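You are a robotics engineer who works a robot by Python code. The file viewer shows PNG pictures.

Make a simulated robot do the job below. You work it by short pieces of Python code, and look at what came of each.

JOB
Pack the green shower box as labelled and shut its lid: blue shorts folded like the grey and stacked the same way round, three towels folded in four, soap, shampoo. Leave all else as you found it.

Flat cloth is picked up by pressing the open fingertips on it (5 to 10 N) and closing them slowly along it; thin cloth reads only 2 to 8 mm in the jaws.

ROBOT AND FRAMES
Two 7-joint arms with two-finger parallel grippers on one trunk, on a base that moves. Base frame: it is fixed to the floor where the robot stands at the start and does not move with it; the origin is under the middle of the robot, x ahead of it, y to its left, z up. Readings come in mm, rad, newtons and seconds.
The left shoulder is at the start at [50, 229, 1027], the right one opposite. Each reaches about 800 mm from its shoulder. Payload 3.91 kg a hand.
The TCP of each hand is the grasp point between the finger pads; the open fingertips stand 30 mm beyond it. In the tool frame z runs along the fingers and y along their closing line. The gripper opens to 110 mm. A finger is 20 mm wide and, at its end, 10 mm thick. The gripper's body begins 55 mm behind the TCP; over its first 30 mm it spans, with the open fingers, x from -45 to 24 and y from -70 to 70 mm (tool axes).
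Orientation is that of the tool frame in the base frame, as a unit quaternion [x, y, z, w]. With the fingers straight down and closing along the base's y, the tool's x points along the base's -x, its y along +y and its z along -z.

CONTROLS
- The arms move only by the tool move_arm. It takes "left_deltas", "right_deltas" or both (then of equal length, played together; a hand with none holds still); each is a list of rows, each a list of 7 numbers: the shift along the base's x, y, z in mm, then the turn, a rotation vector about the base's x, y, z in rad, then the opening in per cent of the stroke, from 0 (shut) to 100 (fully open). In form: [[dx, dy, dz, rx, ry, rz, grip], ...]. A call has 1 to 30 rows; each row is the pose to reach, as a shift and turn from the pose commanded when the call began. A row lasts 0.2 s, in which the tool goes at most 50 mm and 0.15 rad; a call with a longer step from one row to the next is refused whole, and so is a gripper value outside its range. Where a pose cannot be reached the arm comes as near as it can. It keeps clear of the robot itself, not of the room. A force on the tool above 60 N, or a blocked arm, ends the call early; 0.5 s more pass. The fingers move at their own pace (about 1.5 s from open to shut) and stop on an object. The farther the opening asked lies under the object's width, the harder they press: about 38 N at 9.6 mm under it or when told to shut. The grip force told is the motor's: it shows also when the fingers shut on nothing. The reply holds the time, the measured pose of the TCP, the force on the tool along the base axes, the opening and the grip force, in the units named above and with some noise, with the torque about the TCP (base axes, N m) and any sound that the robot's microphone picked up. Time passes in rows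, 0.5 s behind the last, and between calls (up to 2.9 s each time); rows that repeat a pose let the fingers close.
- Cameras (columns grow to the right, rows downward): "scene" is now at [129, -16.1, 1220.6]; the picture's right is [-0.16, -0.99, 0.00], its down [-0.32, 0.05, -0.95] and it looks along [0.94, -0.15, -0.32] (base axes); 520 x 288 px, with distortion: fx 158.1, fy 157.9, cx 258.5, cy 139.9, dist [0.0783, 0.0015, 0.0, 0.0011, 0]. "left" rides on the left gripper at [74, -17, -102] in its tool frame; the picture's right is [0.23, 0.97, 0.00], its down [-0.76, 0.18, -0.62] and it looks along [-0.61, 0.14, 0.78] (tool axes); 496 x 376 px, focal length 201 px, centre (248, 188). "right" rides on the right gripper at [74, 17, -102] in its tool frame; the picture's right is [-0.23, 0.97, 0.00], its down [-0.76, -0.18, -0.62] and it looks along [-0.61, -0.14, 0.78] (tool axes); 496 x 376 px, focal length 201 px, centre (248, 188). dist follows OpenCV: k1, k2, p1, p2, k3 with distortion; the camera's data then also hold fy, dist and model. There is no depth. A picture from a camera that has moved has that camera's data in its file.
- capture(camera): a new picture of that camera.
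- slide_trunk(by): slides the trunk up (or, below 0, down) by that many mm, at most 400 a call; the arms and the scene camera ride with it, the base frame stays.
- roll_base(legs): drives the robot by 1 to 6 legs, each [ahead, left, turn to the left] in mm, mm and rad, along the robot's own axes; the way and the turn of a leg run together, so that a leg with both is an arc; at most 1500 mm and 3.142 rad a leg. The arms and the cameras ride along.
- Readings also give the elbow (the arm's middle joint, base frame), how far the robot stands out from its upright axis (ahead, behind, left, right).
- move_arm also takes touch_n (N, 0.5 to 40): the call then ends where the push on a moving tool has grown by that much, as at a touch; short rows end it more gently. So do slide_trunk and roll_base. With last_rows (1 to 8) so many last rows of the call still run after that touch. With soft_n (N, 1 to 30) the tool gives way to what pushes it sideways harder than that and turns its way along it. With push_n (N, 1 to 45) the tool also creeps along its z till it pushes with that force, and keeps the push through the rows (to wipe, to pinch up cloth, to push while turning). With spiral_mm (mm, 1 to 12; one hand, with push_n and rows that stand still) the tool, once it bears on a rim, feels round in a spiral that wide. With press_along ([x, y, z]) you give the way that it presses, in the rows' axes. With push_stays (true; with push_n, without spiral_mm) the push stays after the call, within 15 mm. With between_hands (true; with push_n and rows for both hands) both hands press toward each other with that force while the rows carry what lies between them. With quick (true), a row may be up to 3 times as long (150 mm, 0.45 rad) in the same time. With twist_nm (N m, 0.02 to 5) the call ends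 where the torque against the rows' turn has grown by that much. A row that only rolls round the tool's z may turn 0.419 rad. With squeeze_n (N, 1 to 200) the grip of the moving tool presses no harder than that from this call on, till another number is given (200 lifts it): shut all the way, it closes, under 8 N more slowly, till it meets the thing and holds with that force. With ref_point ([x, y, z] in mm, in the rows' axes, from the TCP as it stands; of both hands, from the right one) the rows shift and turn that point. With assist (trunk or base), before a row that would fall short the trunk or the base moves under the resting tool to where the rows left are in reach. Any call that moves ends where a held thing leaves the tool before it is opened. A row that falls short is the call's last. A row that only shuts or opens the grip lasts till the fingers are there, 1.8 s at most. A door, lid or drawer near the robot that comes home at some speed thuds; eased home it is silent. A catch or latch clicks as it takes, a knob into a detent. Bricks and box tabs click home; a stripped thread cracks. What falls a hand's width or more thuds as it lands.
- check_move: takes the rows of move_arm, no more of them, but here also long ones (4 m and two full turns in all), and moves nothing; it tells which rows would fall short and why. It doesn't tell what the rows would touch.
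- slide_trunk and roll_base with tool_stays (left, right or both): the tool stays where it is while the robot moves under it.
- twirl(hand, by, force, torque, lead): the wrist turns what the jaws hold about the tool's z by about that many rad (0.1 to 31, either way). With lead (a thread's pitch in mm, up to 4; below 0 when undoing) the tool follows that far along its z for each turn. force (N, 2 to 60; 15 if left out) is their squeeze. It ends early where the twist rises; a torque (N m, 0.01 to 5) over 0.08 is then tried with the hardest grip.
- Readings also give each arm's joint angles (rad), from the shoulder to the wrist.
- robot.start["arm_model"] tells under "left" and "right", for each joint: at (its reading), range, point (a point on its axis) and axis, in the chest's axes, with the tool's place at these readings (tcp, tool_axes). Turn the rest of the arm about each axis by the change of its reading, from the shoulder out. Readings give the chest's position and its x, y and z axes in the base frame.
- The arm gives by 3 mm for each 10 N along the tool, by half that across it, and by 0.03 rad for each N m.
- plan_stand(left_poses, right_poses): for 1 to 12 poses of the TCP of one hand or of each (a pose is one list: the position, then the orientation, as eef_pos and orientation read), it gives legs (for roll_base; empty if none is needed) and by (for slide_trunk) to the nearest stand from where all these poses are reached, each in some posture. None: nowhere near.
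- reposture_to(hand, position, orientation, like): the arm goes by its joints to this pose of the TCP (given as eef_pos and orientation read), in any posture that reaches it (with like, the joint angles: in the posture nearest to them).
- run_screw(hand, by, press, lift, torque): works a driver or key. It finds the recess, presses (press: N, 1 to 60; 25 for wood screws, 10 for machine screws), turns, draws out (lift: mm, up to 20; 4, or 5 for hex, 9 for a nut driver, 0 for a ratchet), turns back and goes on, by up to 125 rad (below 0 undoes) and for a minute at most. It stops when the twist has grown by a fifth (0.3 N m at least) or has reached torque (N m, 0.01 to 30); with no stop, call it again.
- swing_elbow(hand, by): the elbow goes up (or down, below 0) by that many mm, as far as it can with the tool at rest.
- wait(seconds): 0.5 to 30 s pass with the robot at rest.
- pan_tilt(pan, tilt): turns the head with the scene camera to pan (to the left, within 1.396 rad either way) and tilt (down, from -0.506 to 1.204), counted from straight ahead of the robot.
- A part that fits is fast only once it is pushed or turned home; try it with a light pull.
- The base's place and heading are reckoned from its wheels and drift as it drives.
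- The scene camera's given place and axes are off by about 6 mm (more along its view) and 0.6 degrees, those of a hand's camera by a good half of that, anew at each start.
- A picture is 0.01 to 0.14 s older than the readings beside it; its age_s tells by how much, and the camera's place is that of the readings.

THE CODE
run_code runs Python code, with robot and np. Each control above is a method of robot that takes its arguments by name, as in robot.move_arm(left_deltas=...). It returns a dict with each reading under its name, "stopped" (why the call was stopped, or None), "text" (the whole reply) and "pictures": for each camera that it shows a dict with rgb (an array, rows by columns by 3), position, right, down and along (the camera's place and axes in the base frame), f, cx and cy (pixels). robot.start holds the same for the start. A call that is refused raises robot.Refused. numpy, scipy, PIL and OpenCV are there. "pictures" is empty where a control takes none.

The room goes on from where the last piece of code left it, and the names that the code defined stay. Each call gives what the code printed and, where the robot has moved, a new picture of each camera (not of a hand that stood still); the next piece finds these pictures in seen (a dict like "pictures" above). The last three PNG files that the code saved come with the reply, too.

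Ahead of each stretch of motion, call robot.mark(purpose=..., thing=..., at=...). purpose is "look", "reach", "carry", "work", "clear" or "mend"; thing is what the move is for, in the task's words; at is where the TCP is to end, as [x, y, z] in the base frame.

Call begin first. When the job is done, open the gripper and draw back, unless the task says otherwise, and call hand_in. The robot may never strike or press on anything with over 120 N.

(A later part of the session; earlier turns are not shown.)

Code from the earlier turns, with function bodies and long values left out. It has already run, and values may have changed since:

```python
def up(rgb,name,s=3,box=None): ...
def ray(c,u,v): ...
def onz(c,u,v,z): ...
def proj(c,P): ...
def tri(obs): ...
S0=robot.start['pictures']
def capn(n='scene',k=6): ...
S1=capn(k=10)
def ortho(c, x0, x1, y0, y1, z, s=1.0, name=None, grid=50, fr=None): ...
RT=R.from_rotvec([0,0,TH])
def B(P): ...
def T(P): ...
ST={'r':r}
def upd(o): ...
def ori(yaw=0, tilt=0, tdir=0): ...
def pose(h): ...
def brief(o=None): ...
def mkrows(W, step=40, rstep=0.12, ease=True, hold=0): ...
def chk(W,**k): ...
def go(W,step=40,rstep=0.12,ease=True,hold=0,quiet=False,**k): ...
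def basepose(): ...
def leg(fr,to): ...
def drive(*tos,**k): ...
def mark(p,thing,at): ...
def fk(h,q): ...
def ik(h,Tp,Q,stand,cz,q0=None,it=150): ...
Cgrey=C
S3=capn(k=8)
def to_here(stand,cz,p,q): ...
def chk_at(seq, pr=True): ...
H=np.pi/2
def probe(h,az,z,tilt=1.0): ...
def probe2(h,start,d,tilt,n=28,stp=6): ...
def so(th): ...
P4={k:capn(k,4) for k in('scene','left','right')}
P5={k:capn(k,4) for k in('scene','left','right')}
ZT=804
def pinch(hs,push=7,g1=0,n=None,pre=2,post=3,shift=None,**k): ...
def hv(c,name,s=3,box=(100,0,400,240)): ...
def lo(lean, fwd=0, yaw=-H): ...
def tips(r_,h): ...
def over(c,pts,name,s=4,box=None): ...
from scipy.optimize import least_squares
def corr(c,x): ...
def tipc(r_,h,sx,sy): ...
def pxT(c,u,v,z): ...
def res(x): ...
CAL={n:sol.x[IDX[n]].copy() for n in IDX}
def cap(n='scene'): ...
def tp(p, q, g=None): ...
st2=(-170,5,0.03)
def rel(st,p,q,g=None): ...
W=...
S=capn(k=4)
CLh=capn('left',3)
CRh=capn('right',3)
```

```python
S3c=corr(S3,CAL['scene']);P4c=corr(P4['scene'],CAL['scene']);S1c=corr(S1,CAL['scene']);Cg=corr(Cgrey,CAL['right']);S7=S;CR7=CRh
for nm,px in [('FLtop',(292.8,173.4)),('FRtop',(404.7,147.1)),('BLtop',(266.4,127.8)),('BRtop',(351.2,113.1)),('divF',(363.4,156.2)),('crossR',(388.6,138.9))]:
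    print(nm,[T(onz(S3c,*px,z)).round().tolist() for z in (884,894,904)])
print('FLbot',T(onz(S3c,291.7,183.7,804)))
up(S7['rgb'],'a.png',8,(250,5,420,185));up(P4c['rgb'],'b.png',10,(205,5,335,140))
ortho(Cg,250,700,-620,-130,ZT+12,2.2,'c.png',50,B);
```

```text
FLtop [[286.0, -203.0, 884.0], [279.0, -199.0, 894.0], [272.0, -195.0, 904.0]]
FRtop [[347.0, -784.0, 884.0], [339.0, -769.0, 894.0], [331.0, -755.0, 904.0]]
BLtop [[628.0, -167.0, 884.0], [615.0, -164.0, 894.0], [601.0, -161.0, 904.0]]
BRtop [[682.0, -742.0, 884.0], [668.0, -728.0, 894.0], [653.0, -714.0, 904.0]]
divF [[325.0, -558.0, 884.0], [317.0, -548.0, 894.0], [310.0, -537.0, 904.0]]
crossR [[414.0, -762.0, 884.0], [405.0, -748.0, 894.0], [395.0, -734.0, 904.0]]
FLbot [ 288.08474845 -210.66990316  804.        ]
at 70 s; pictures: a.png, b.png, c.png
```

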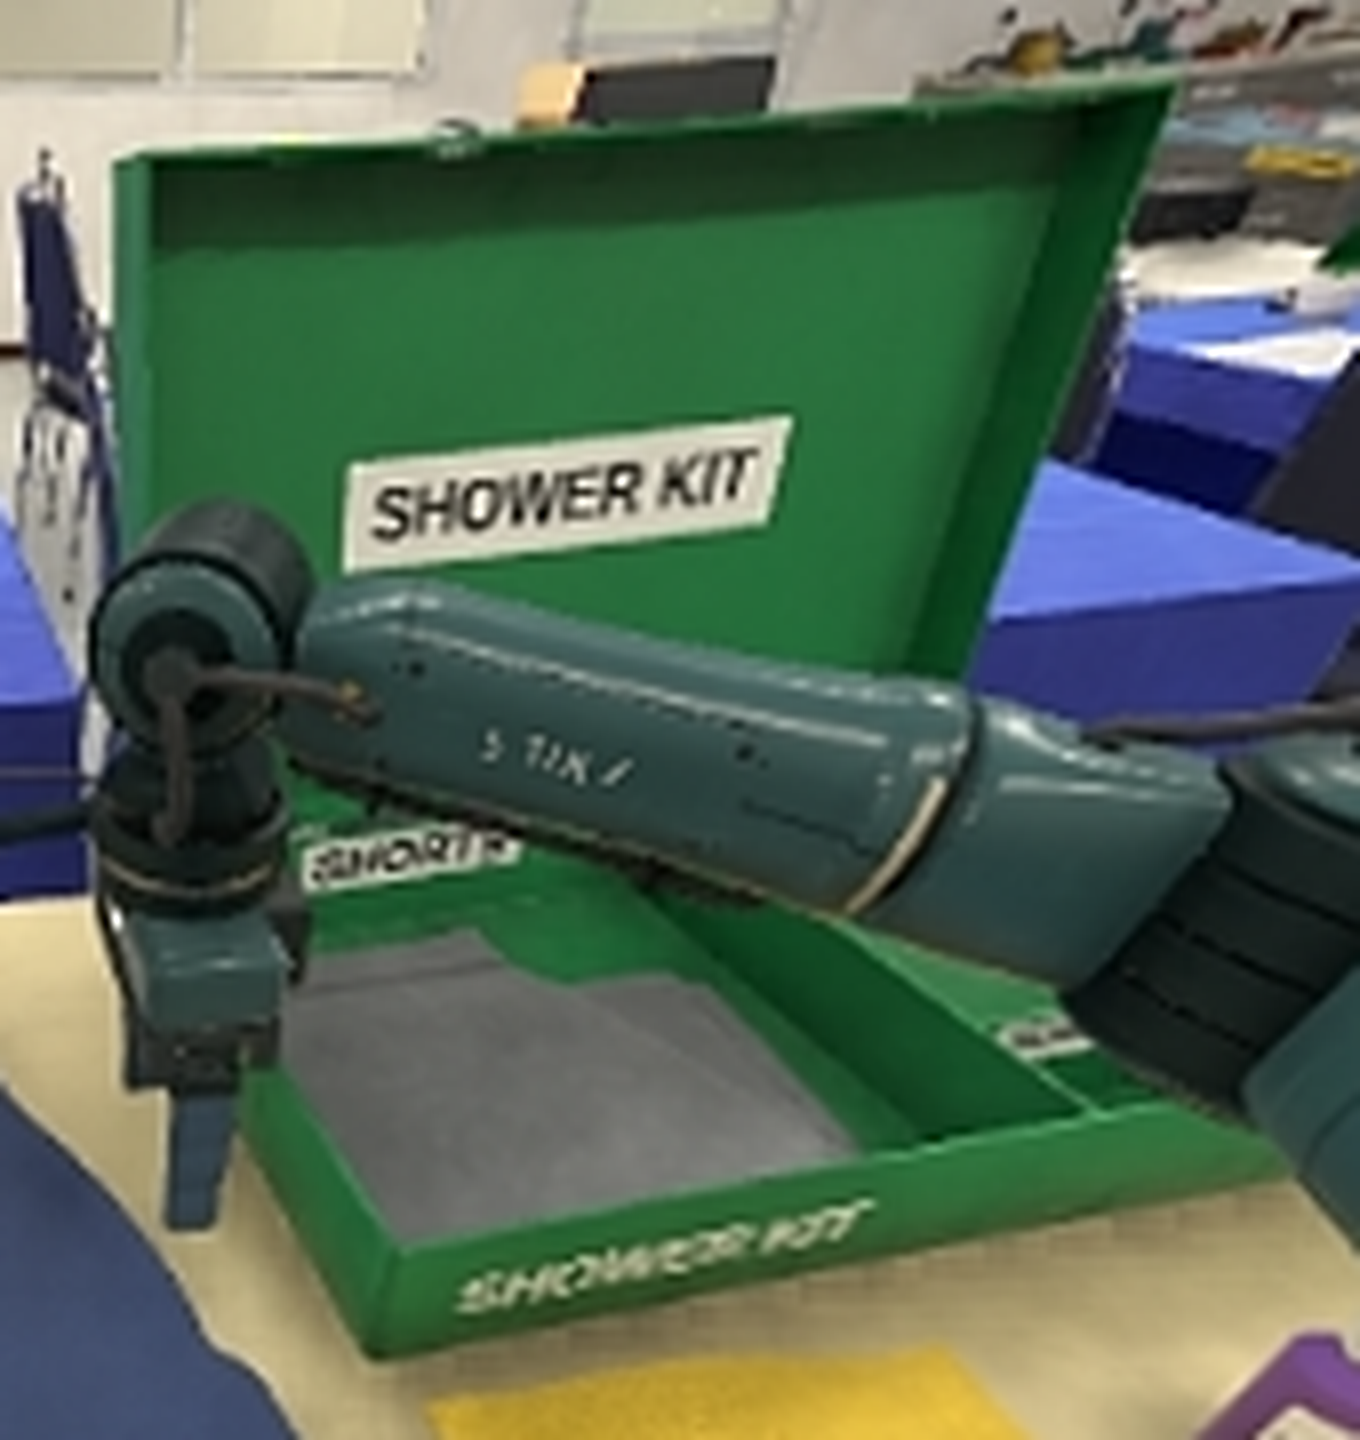

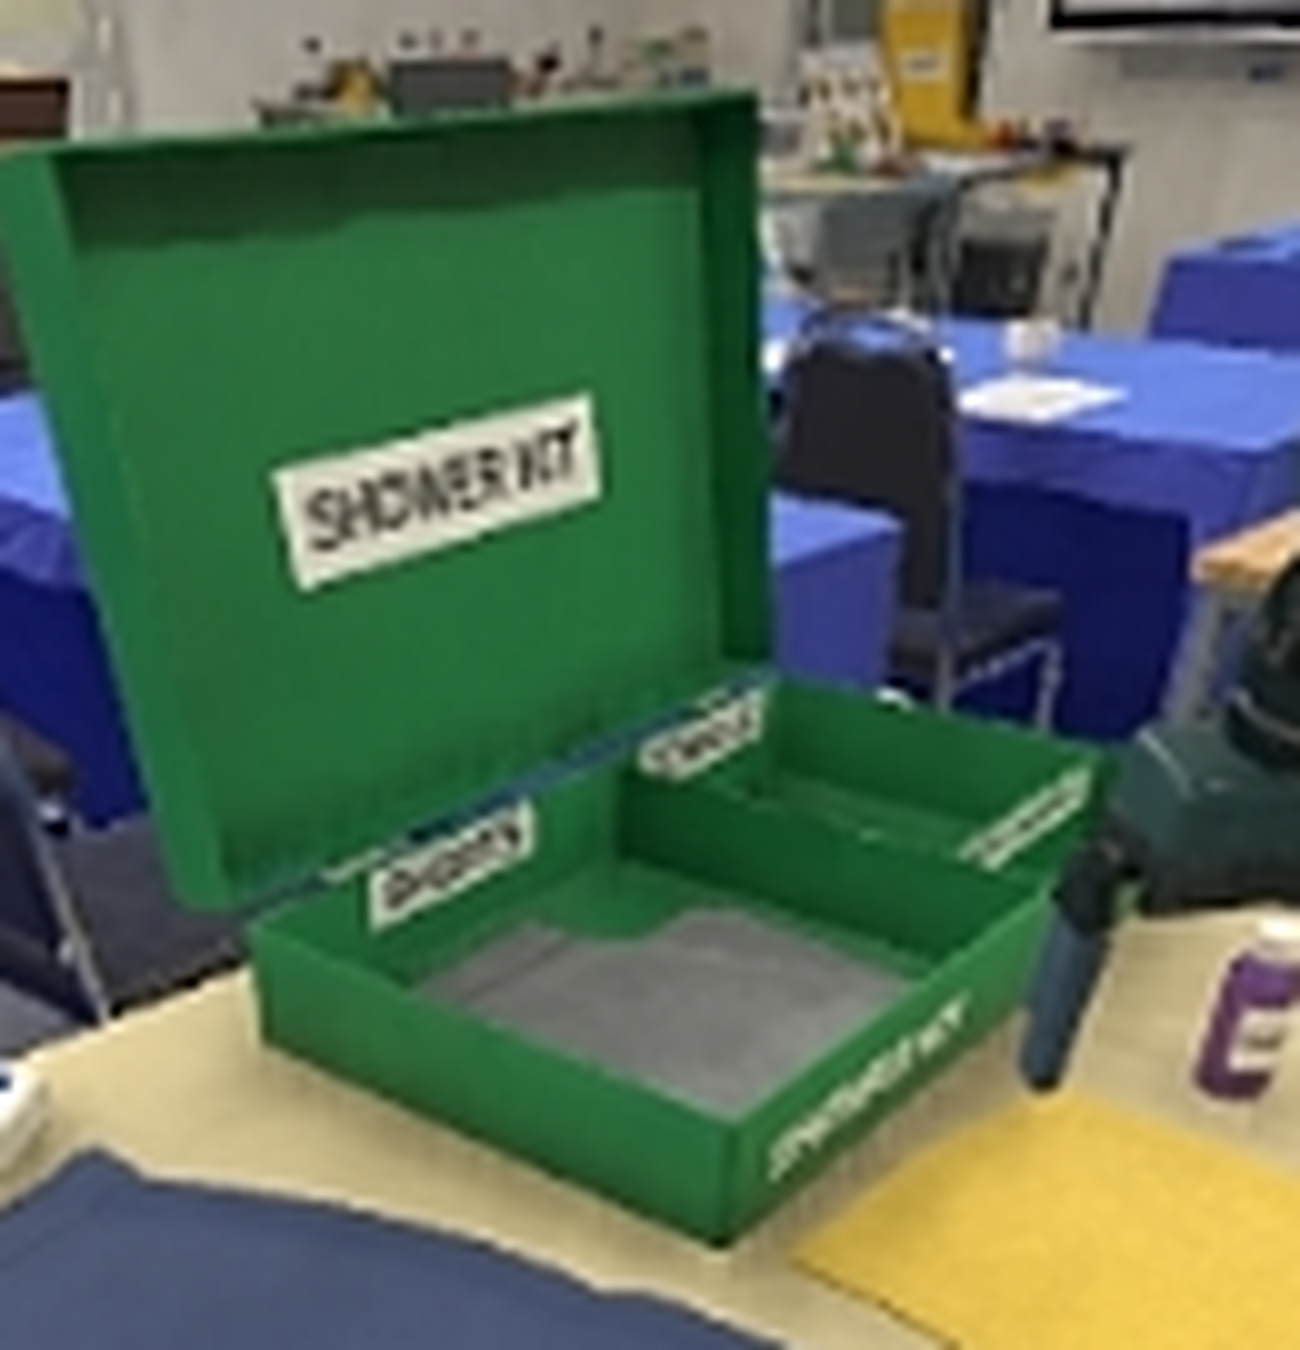

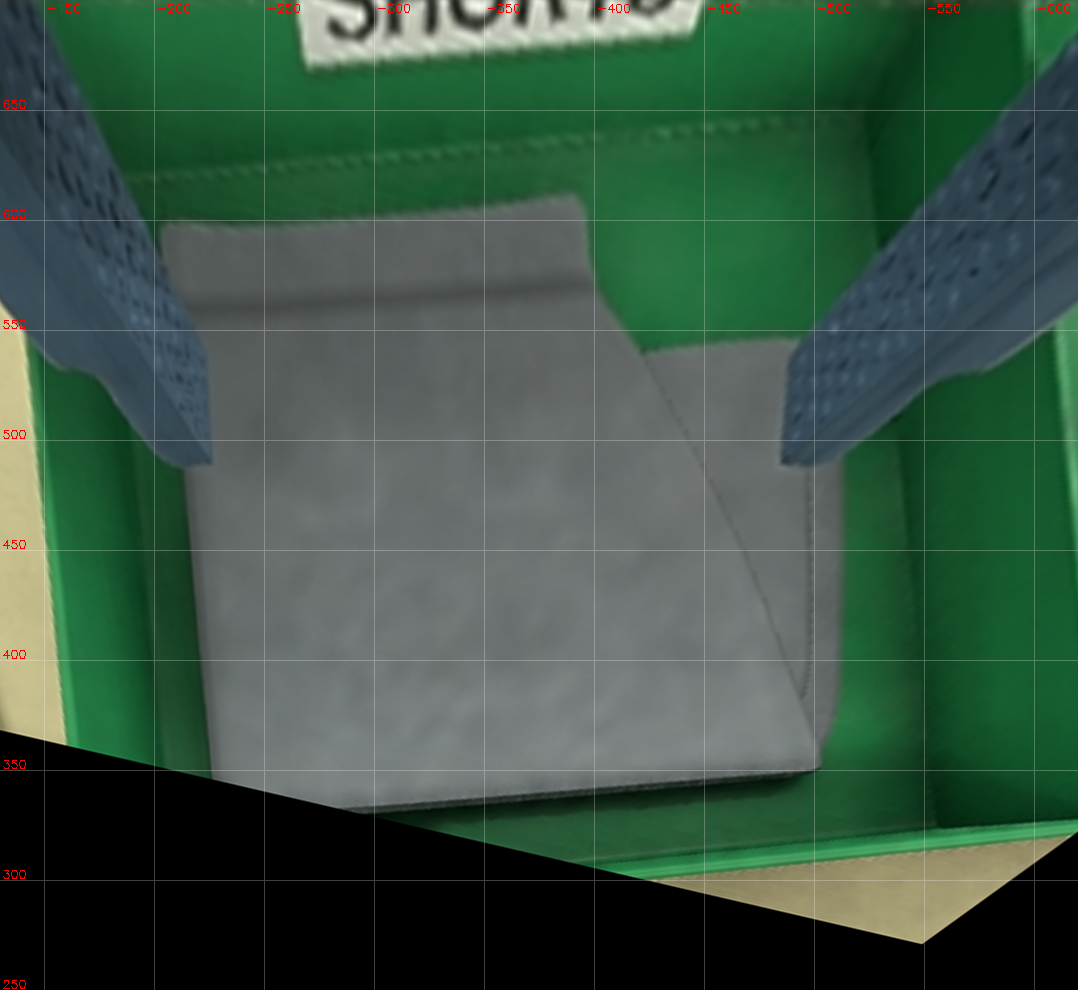

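```python
OB=[(S3c,dict(FLt=(292.8,173.4),FRt=(404.7,147.1),BLt=(266.4,127.8),BRt=(351.2,113.1),dF=(363.4,156.2),cR=(388.6,138.9),FLb=(291.7,183.7),TLf=(264.8,59.3),TLb=(261.7,60.3),TRf=(370,48.4),HLf=(266.2,125.6))),
(P4c,dict(FLt=(278,117.3),FLb=(277,129),BLt=(229.3,97.7),BLb=(231,108.5),BRt=(282.3,72.5),dB=(266.3,81.7),TLf=(209.7,20),TRf=(280.2,13.7),HLf=(226.7,95),HLb=(222.5,95))),
(S7,dict(FLt=(299.5,160.5),FLb=(296.4,174.3),dF=(385.1,143.9),TLf=(267.4,24.1),TLb=(263.6,24.5),TRf=(396.6,14.8)))]
def boxpts(x):
    u0,v0,a,Wd,D,Hh,dv,cr,ph,Ll,fl,hu,hz,ov=x
    def bp(d,w,z): return np.array([u0+d*np.cos(a)+w*np.sin(a),v0+d*np.sin(a)-w*np.cos(a),z])
    def lid(l,t,w): return bp(D+hu+l*np.sin(ph)+t*np.cos(ph),w,804+Hh+hz+l*np.cos(ph)-t*np.sin(ph))
    zt=804+Hh
    return dict(FLt=bp(0,0,zt),FRt=bp(0,Wd,zt),BLt=bp(D,0,zt),BRt=bp(D,Wd,zt),dF=bp(0,dv,zt),dB=bp(D,dv,zt),cR=bp(cr,Wd,zt),cL=bp(cr,dv,zt),FLb=bp(0,0,804),BLb=bp(D,0,804),
      TLf=lid(Ll,0,-ov),TLb=lid(Ll,fl,-ov),TRf=lid(Ll,0,Wd+ov),TRb=lid(Ll,fl,Wd+ov),HLf=lid(0,0,-ov),HLb=lid(0,fl,-ov))
def rb(x):
    P=boxpts(x);return np.concatenate([proj(c,B(P[k]))[0]-px for c,d in OB for k,px in d.items()])
sb=least_squares(rb,[283,-205,.09,570,335,85,350,70,.1,345,35,5,10,5]);BX=sb.x
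print(dict(zip('u0 v0 a W D H div cross ph Ll fl hu hz ov'.split(),BX.round(3))),np.abs(sb.fun).max(),sb.fun.std())
for k,v in boxpts(BX).items(): print(k,v.round())
def bx(d,w,z): 
    u0,v0,a=BX[:3];return np.array([u0+d*np.cos(a)+w*np.sin(a),v0+d*np.sin(a)-w*np.cos(a),z])
def tobx(p):
    u0,v0,a=BX[:3];du,dv=p[0]-u0,p[1]-v0;return np.array([du*np.cos(a)+dv*np.sin(a),du*np.sin(a)-dv*np.cos(a)])
for p in [(599,-203),(611,-394),(351,-503),(326,-228),(545,-505),(619,-190),(647,-521),(325,-556)]: print(p,tobx(p).round())
```

```text
{'u0': np.float64(288.625), 'v0': np.float64(-211.919), 'a': np.float64(0.11), 'W': np.float64(583.117), 'D': np.float64(343.075), 'H': np.float64(71.37), 'div': np.float64(356.123), 'cross': np.float64(75.969), 'ph': np.float64(0.141), 'Ll': np.float64(344.122), 'fl': np.float64(41.978), 'hu': np.float64(16.747), 'hz': np.float64(8.955), 'ov': np.float64(2.816)} 1.40408707061124 0.6124233183632475
FLt [ 289. -212.  875.]
FRt [ 353. -792.  875.]
BLt [ 630. -174.  875.]
BRt [ 694. -754.  875.]
dF [ 328. -566.  875.]
dB [ 669. -528.  875.]
cR [ 428. -783.  875.]
cL [ 403. -558.  875.]
FLb [ 289. -212.  804.]
BLb [ 630. -174.  804.]
TLf [ 694. -164. 1225.]
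TLb [ 735. -160. 1219.]
TRf [ 759. -750. 1225.]
TRb [ 800. -745. 1219.]
HLf [ 646. -170.  884.]
HLb [ 687. -165.  878.]
(599, -203) [309.  25.]
(611, -394) [300. 216.]
(351, -503) [ 30. 296.]
(326, -228) [35. 20.]
(545, -505) [223. 319.]
(619, -190) [331.  14.]
(647, -521) [322. 347.]
(325, -556) [ -2. 346.]
at 70 s; pictures: none, as the robot has not moved
```

```python
ya=-H+0.07
W={'left':[tp((305,113,828),ori(ya),56)],'right':[tp((321,-113,828),ori(ya),56)]}
mark("reach","blue shorts",(305,113,840))
go(W,quiet=True)
W={'left':[tp((305,113,803),ori(ya))],'right':[tp((321,-113,803),ori(ya))]}
o=go(W,step=5,ease=False,touch_n=3)
hv(capn('right',3),'a.png',3);hv(capn('left',3),'b.png',3)
```

```text
t=73.4 stopped=stopped in row 6 (left hand): the force on the tool changed by as much as was asked; the commanded pose now lies on the row's line, as far along as the tool got
 left T[305.  112.5 840.9] z-axis[ 0.01  0.   -1.  ] yaw -1.50 F[-0.1, -0.3, 0.8] gap 61.8 gf 0.1 elbowT[ 154.  365. 1094.] j[ 1.47  0.47 -1.73  1.59  1.46 -1.36 -0.39]
 right T[ 321.3 -113.6  840.6] z-axis[-0. -0. -1.] yaw -1.50 F[0.4, -0.3, 1.0] gap 60.5 gf 0.0 elbowT[ 156. -363. 1050.] j[ 1.28  0.55 -1.47  1.58 -1.82  1.52 -0.6 ]
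 base T[-167.5   -0.7] 0.031 chest z 1127 
 left joints allow a turn about the tool's z of: [2.618, -3.316] | right joints allow a turn about the tool's z of: [3.665, -2.443] | stopped in row 6 (left hand): the force on the tool changed by as much as was asked; the commanded pose now lies on the row's line, as far along as the tool got
at 73 s; pictures: scene, right, left, a.png, b.png
```

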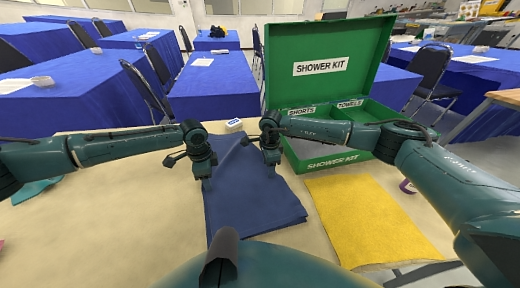

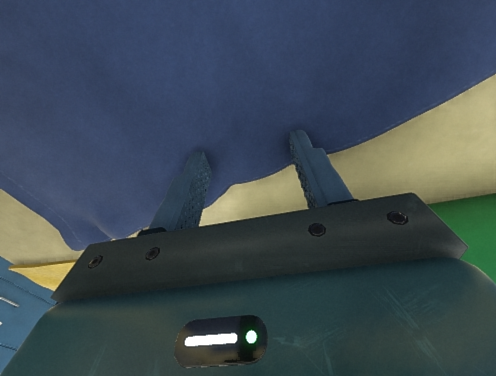

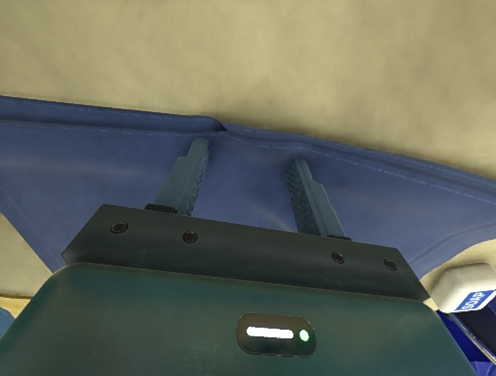

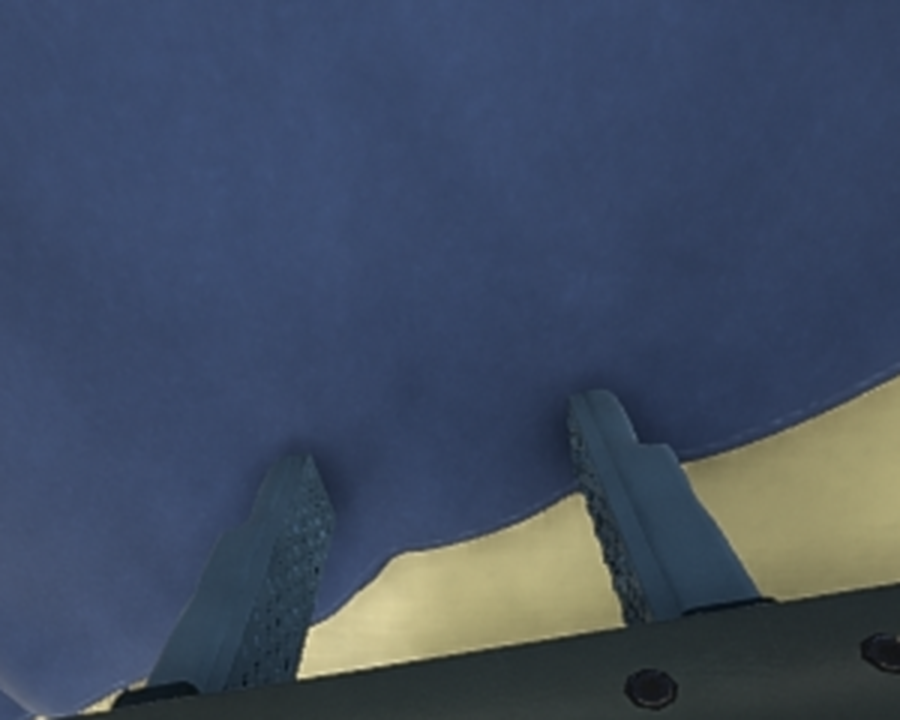

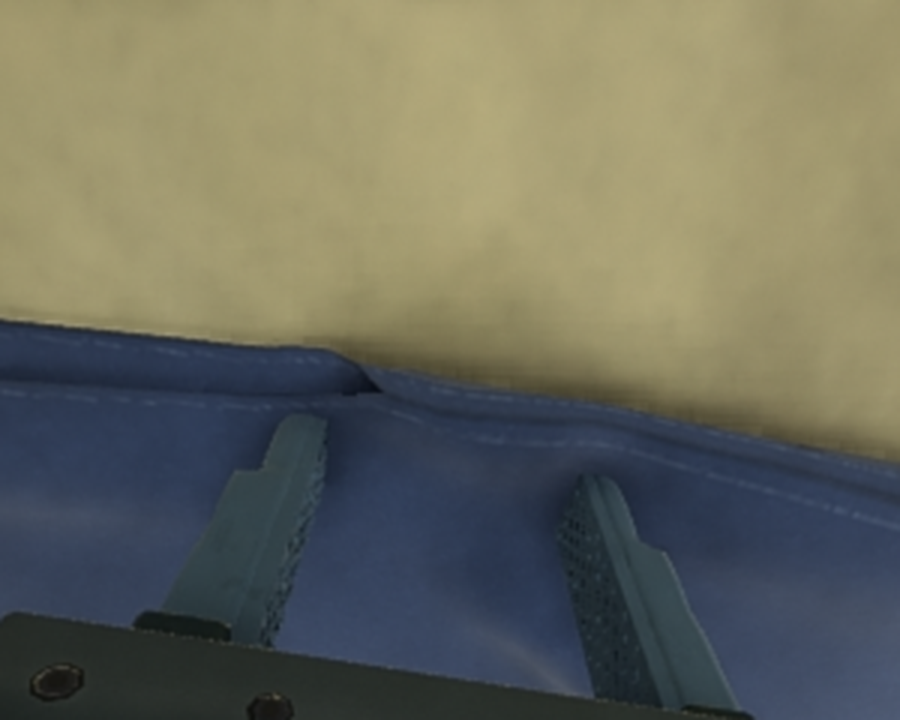

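```python
mark("work","blue shorts",(305,113,839))
pinch(['left','right'],push=8,post=4)
hv(capn('right',3),'a.png',3);hv(capn('left',3),'b.png',3)
S=capn(k=3);up(S['rgb'],'c.png',7,(170,100,340,260))
```

```text
t=83.7 stopped=None
 left T[304.4 112.6 838.5] z-axis[ 0.01 -0.   -1.  ] yaw -1.50 F[-1.2, -0.7, 7.1] gap 8.6 gf 16.4 elbowT[ 153.  365. 1091.] j[ 1.45  0.48 -1.72  1.58  1.46 -1.36 -0.4 ]
 right T[ 321.8 -112.3  839.8] z-axis[ 0.01  0.01 -1.  ] yaw -1.50 F[1.4, -0.2, 8.1] gap 9.0 gf 16.4 elbowT[ 155. -363. 1050.] j[ 1.28  0.56 -1.47  1.58 -1.82  1.51 -0.59]
 base T[-167.5   -0.8] 0.031 chest z 1127 
 left_mean force: [-0.88, -0.49, 7.73] | right_mean force: [0.65, -0.15, 7.87] | left joints allow a turn about the tool's z of: [2.618, -3.491] | right joints allow a turn about the tool's z of: [3.665, -2.443]
at 84 s; pictures: scene, right, left, a.png, b.png, c.png
```

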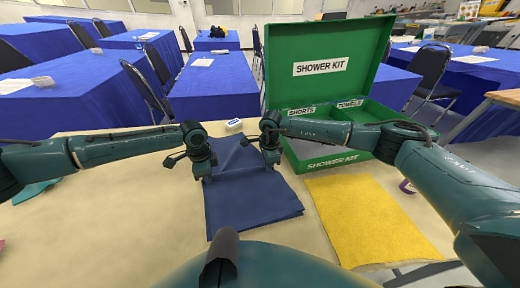

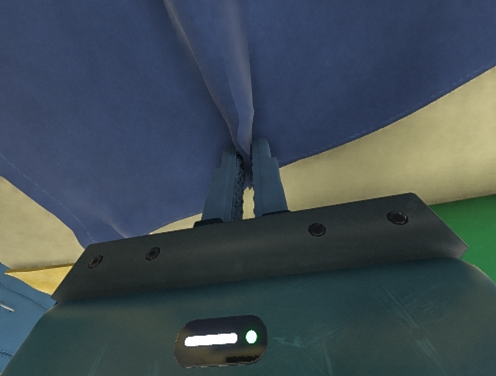

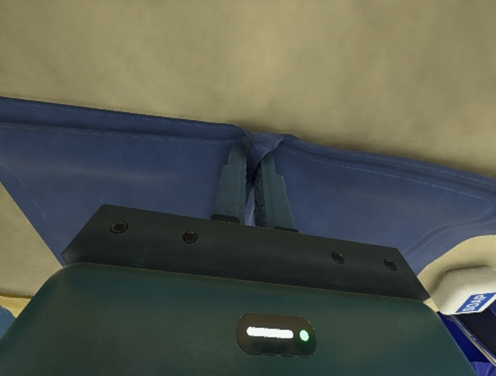

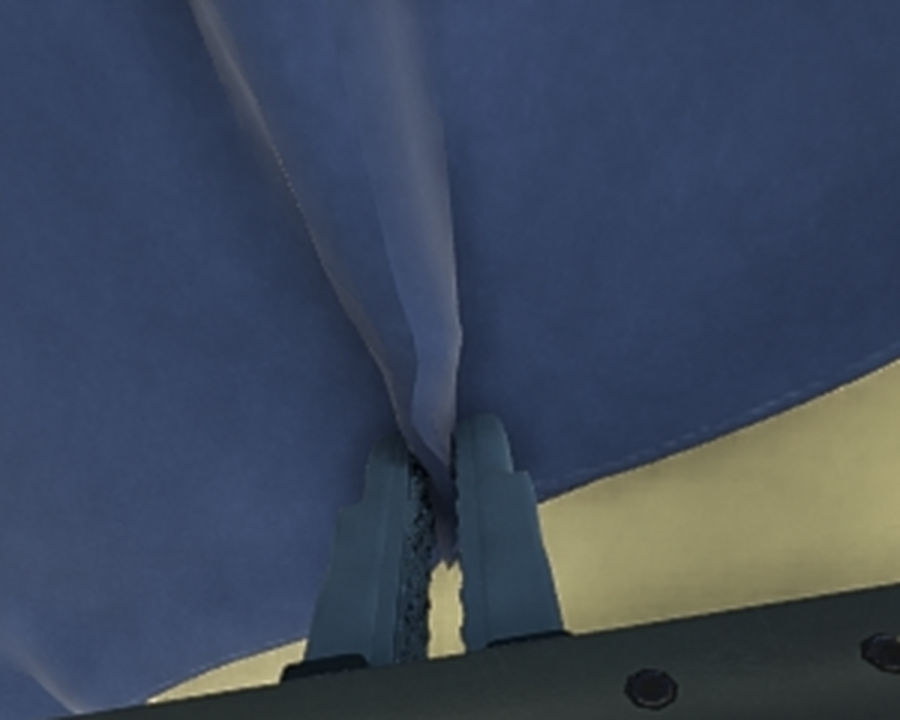

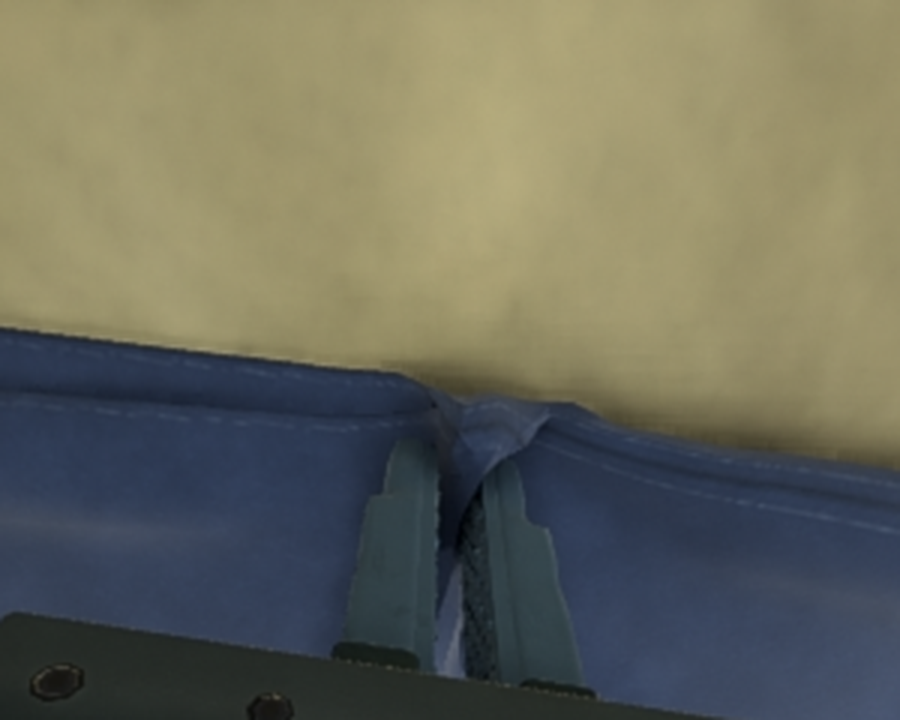

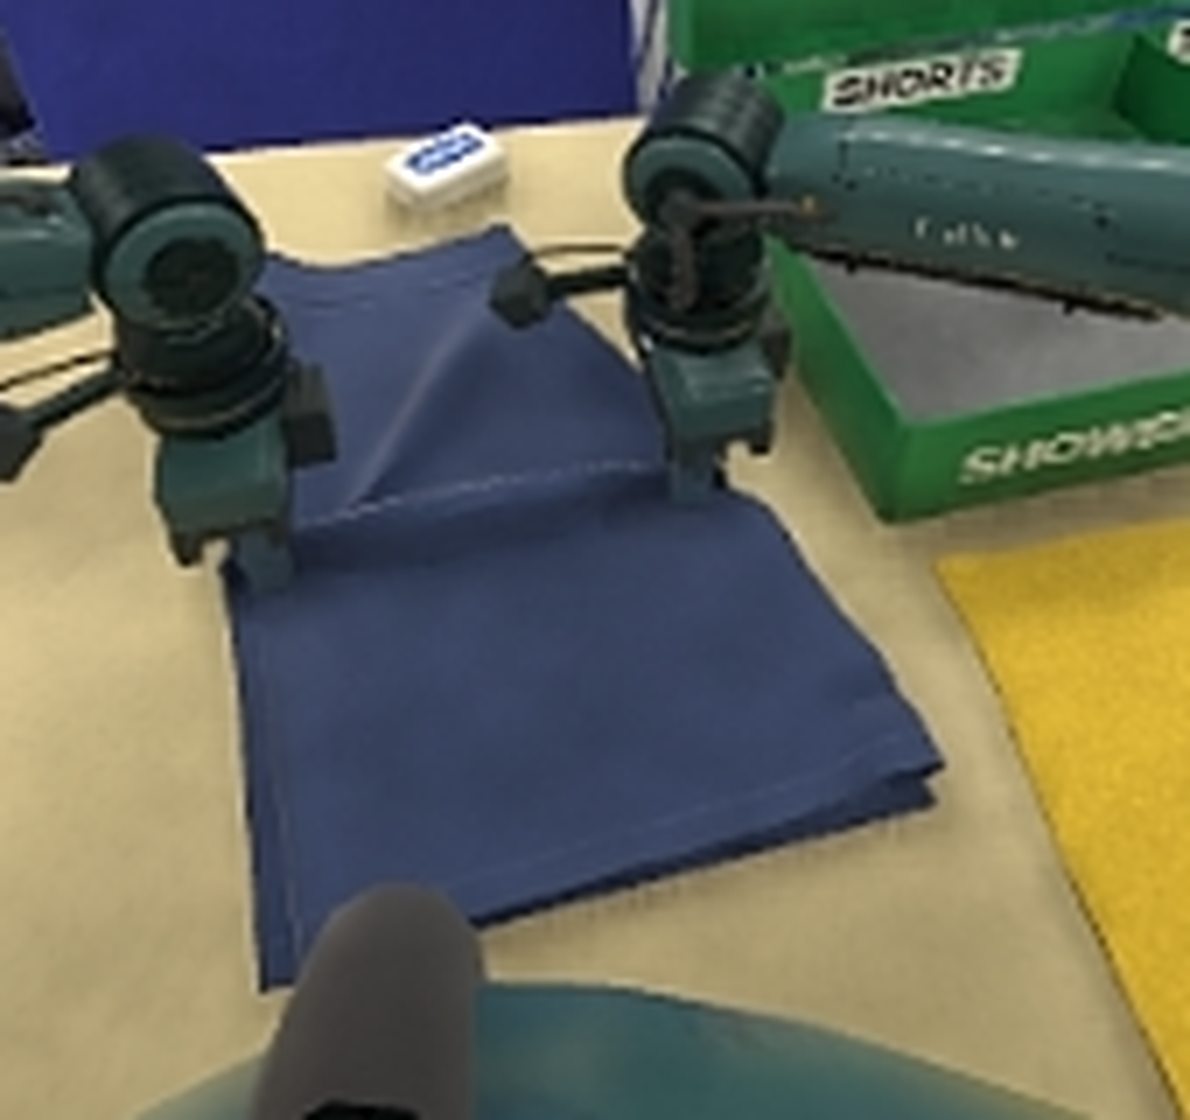

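```python
mark("carry","blue shorts",(305,113,1140))
W={'left':[tp((305,113,940),ori(ya))],'right':[tp((321,-113,940),ori(ya))]}
go(W,step=20)
S=capn(k=3);up(S['rgb'],'c.png',7,(170,70,340,260))
```

```text
t=85.7 stopped=None
 left T[305.3 113.7 965.6] z-axis[-0.01  0.   -1.  ] yaw -1.50 F[-0.2, -0.8, -1.1] gap 8.6 gf 16.6 elbowT[ 152.  372. 1151.] j[ 1.66  0.5  -1.6   1.62  1.65 -1.59 -0.4 ]
 right T[ 320.  -113.5  965.7] z-axis[-0.01 -0.01 -1.  ] yaw -1.50 F[0.2, 0.6, -1.0] gap 8.6 gf 15.8 elbowT[ 165. -364. 1106.] j[ 1.48  0.56 -1.35  1.62 -1.64  1.75 -0.56]
 base T[-167.5   -0.7] 0.031 chest z 1127 
 left joints allow a turn about the tool's z of: [2.443, -3.316] | right joints allow a turn about the tool's z of: [3.491, -2.443]
at 86 s; pictures: scene, right, left, c.png
```

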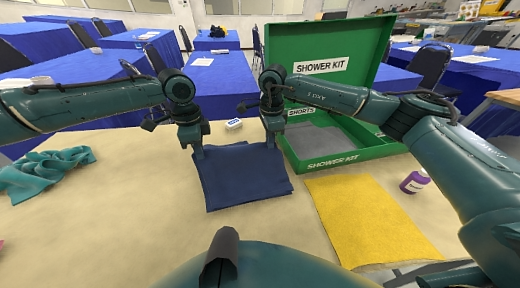

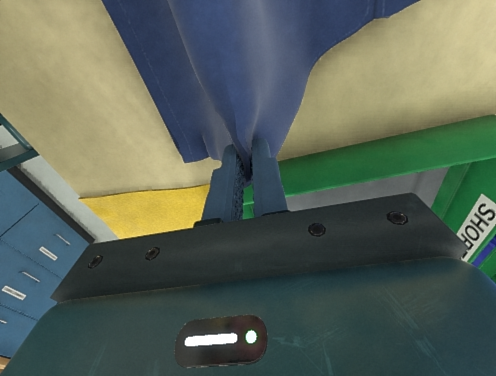

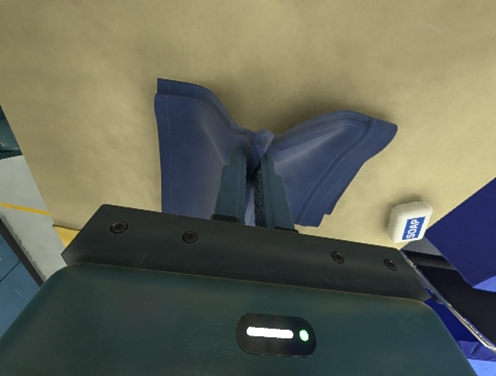

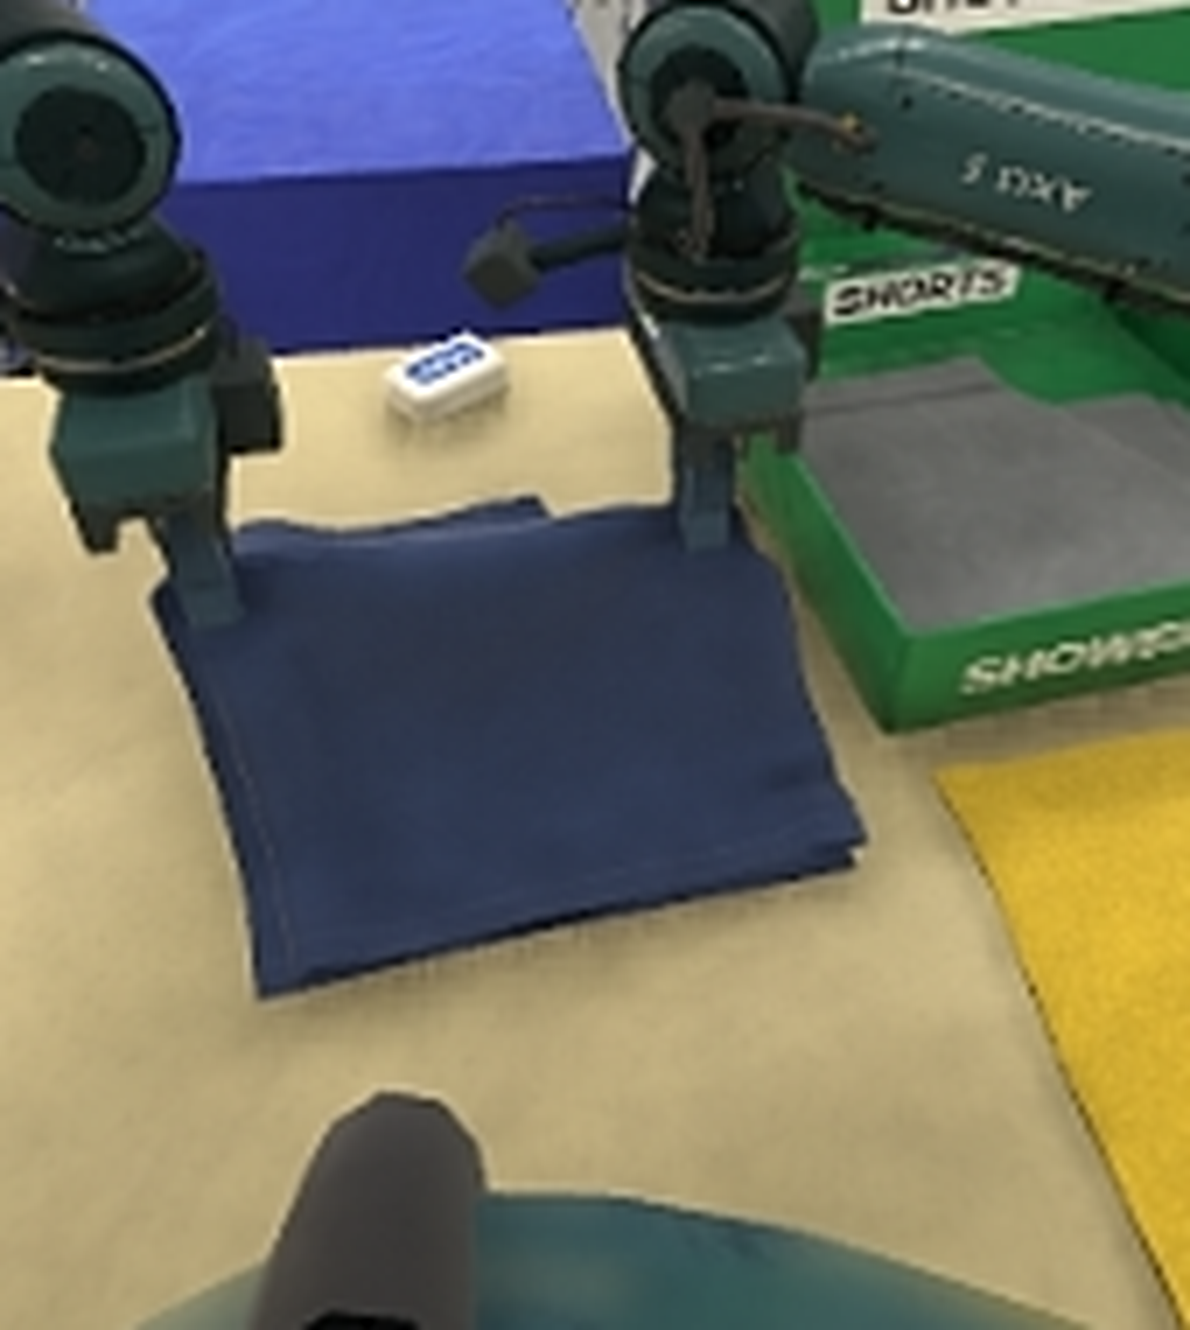

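```python
print('FR foot',T(onz(P4c,329.5,184.5,0)).round(),T(onz(S1c,357,232.5,0)).round(),tri([(P4c,329.5,184.5),(S1c,357,232.5)]))
print('FL foot',T(onz(S1c,161,240,0)).round(),T(onz(corr(S0['left'],CAL['left']),307,112,0)).round())
Rr=corr(S0['right'],CAL['right']);print(T(onz(Rr,122,111,0)).round(),T(onz(Rr,427,88,0)).round())
up(P5['right']['rgb'],'a.png',3)
ab=BX[2];yb=-H+ab
def bo(t,yaw=yb): return ori(yaw,t,ab)
st3=(-142,-415,0.10);cz=1127
seq=[]
for d,z,t in [(200,1140,.7),(315,1140,.8),(315,1055,.8),(250,1000,.65),(150,910,.4),(58,838,.15)]:
    seq.append((st3,cz,{'left':tp(bx(d,47,z),bo(t))[:2],'right':tp(bx(d,274,z),bo(t))[:2]}))
chk_at(seq);
```

```text
FR foot [  32. -768.    0.] [  40. -785.    0.] (array([ 477.2, -903.3,  -12.7]), [7.3, 7.3])
FL foot [ 20. 768.   0.] [ 16. 765.   0.]
[  48. -760.    0.] [ 24. 772.   0.]
every row is in reach
at 86 s; pictures: scene, a.png
```

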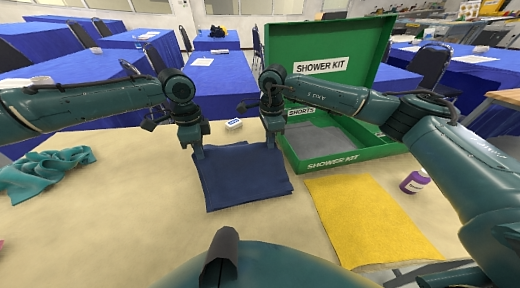

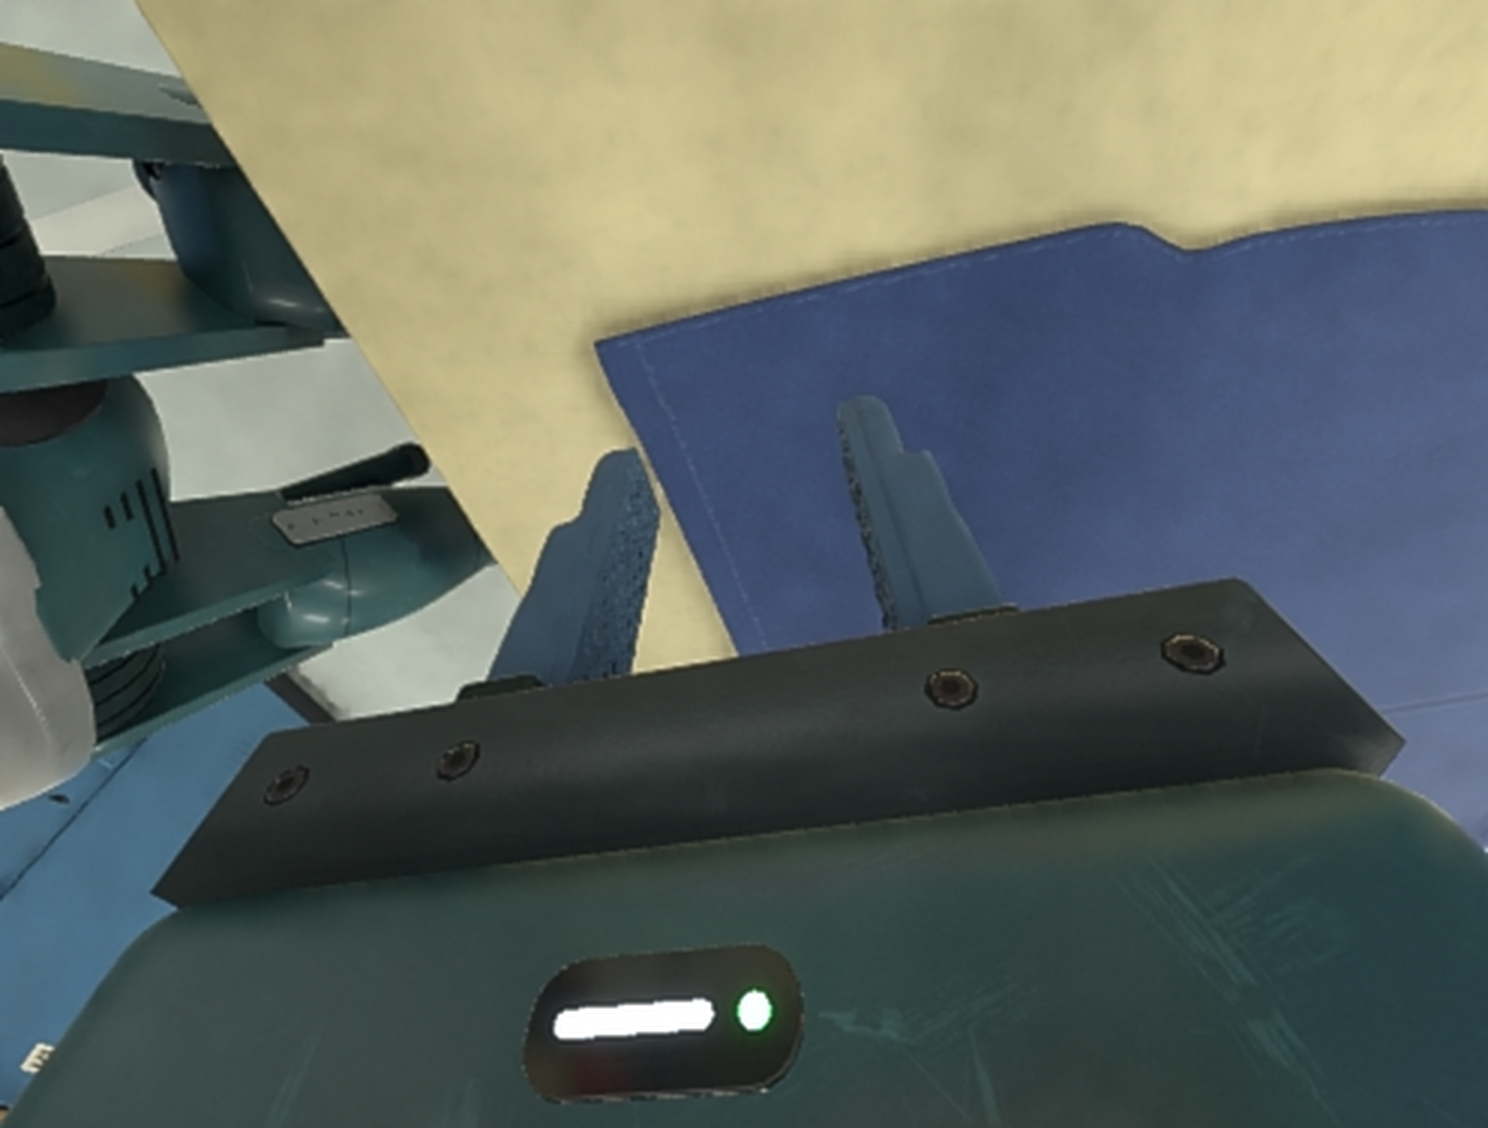

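```python
W={'left':[tp((320,113,1060),ori(ya,.3,.07)),tp((385,118,1145),ori(ya,.65,.07))],'right':[tp((336,-113,1060),ori(ya,.3,.07)),tp((401,-108,1145),ori(ya,.65,.07))]}
chk(W,step=25)
mark("carry","blue shorts",bx(150,47,1165))
go(W,step=25)
S=capn(k=3);up(S['rgb'],'c.png',6,(150,30,340,230))
```

```text
10 rows: every row is in reach
t=88.5 stopped=None
 left T[ 367.5  116.9 1169.3] z-axis[ 0.61  0.05 -0.79] yaw -1.50 F[0.0, 0.0, -2.2] gap 8.3 gf 14.6 elbowT[ 128.  370. 1243.] j[ 1.99  0.5  -1.49  1.66  1.35 -1.58 -0.39]
 right T[ 383.7 -109.5 1168.6] z-axis[ 0.6   0.04 -0.8 ] yaw -1.50 F[-0.2, 0.4, -1.7] gap 8.0 gf 13.2 elbowT[ 157. -365. 1193.] j[ 1.79  0.56 -1.24  1.66 -1.91  1.67 -0.58]
 base T[-167.5   -0.8] 0.031 chest z 1127 
 left joints allow a turn about the tool's z of: [2.618, -3.491] | right joints allow a turn about the tool's z of: [3.665, -2.443]
at 88 s; pictures: scene, right, left, c.png
```

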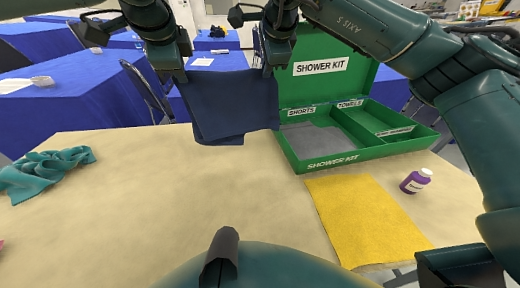

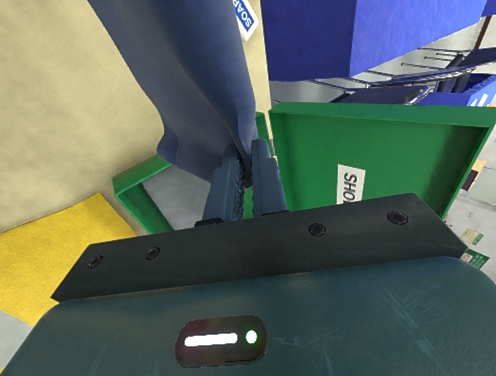

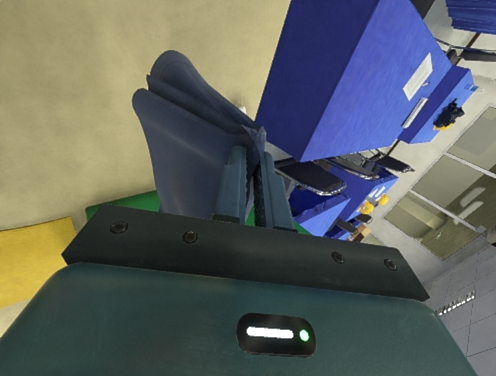

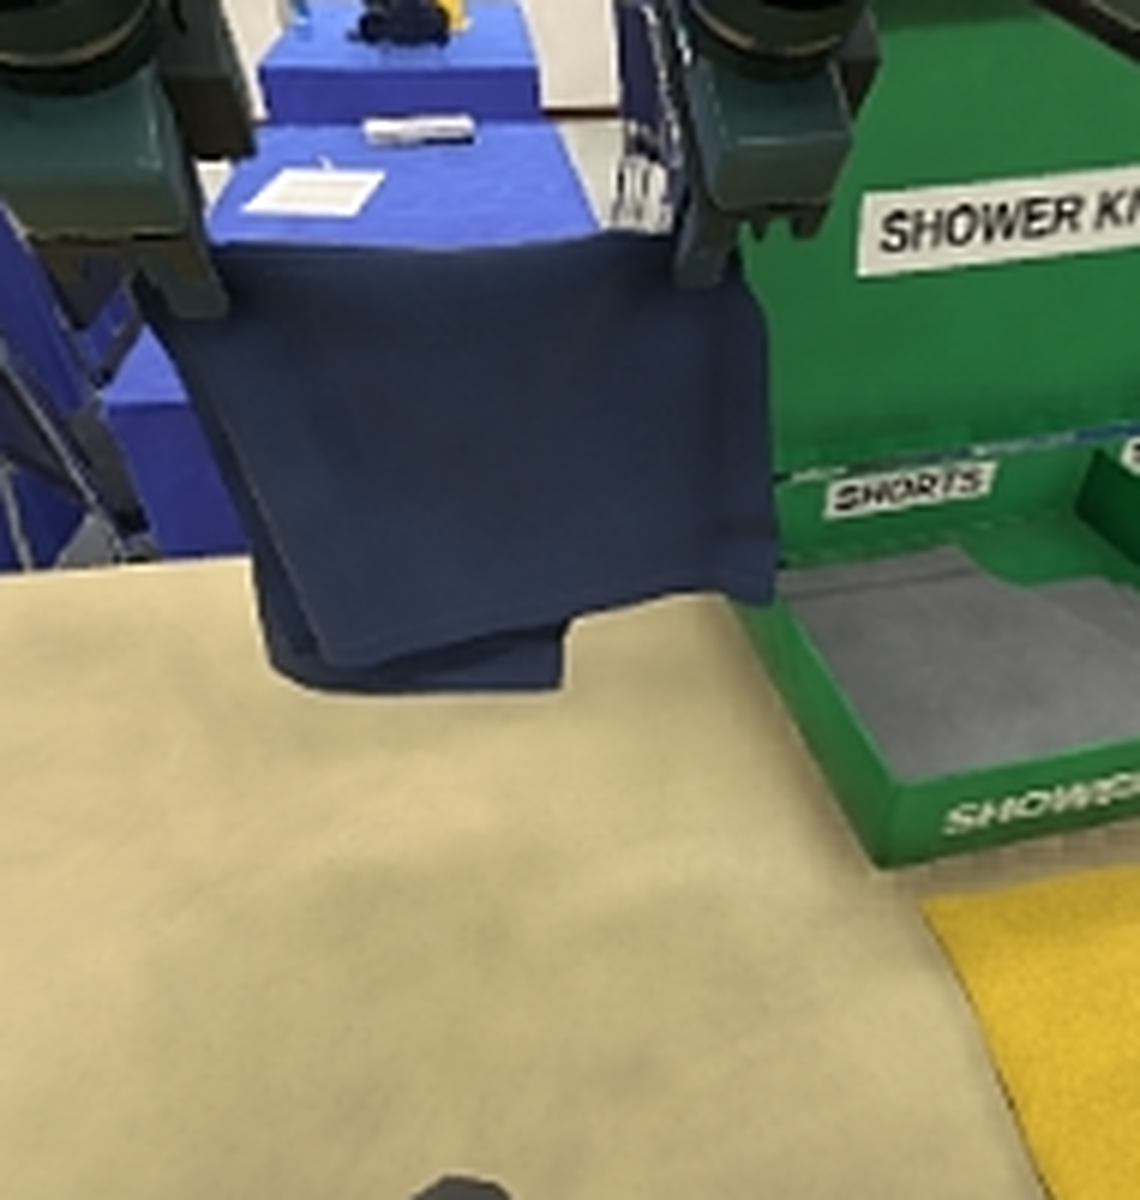

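```python
def onu(c,px,py,u):
    d=RT.inv().apply(ray(c,px,py));o_=T(c['position']);return o_+d*(u-o_[0])/d[0]
CLh=capn('left',2)
print([onu(S,243,144.5,u).round() for u in (380,400,420)],[onu(S,205,145,u).round() for u in (380,400,420)])
print('hem inner',T(tri([(S,204.5,140.5),(CLh,135,92)])[0]),'band fold',T(tri([(S,196,141),(CLh,172,51)])[0]))
zlow=min(onu(S,243,144.5,410)[2],onu(S,205,145,410)[2])
if zlow>885:
    drive((-142,-402,0.10))
    S=capn(k=3);up(S['rgb'],'c.png',6,(130,30,370,230))
```

```text
[array([380., -24., 897.]), array([400., -25., 879.]), array([420., -26., 861.])] [array([380., 109., 914.]), array([400., 114., 897.]), array([420., 119., 879.])]
hem inner [357.26366638 100.53207751 952.7       ] band fold [418.80007992 146.84611219 903.7       ]
at 91 s; pictures: none, as the robot has not moved
```

```python
W={'left':[tp((430,121,1175),ori(ya,.65,.07))],'right':[tp((446,-105,1175),ori(ya,.65,.07))]}
mark("carry","blue shorts",bx(170,47,1195))
go(W,step=20,quiet=True)
drive((-142,-402,0.10))
S=capn(k=3);up(S['rgb'],'c.png',6,(130,20,370,230))
for h in('left','right'):
    p,q=pose(h);print(h,tobx(T(p+q.apply([0,0,30]))))
```

```text
t=96.8 stopped=None
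 left T[ 429.2 -253.9 1197.9] z-axis[ 0.6   0.08 -0.8 ] yaw -1.43 F[-0.4, -0.5, -1.9] gap 8.3 gf 14.9 elbowT[ 138.  -45. 1253.] j[ 2.01  0.41 -1.5   1.4   1.37 -1.55 -0.55]
 right T[ 460.7 -478.5 1198.9] z-axis[ 0.6   0.09 -0.79] yaw -1.44 F[0.1, 0.3, -1.4] gap 8.0 gf 13.2 elbowT[ 215. -725. 1209.] j[ 1.84  0.46 -1.24  1.41 -1.92  1.64 -0.73]
 base T[-142.5 -408.8] 0.092 chest z 1127 
 
left [153.21267608  56.70958669]
right [160.07280413 283.13972235]
at 97 s; pictures: scene, right, left, c.png
```

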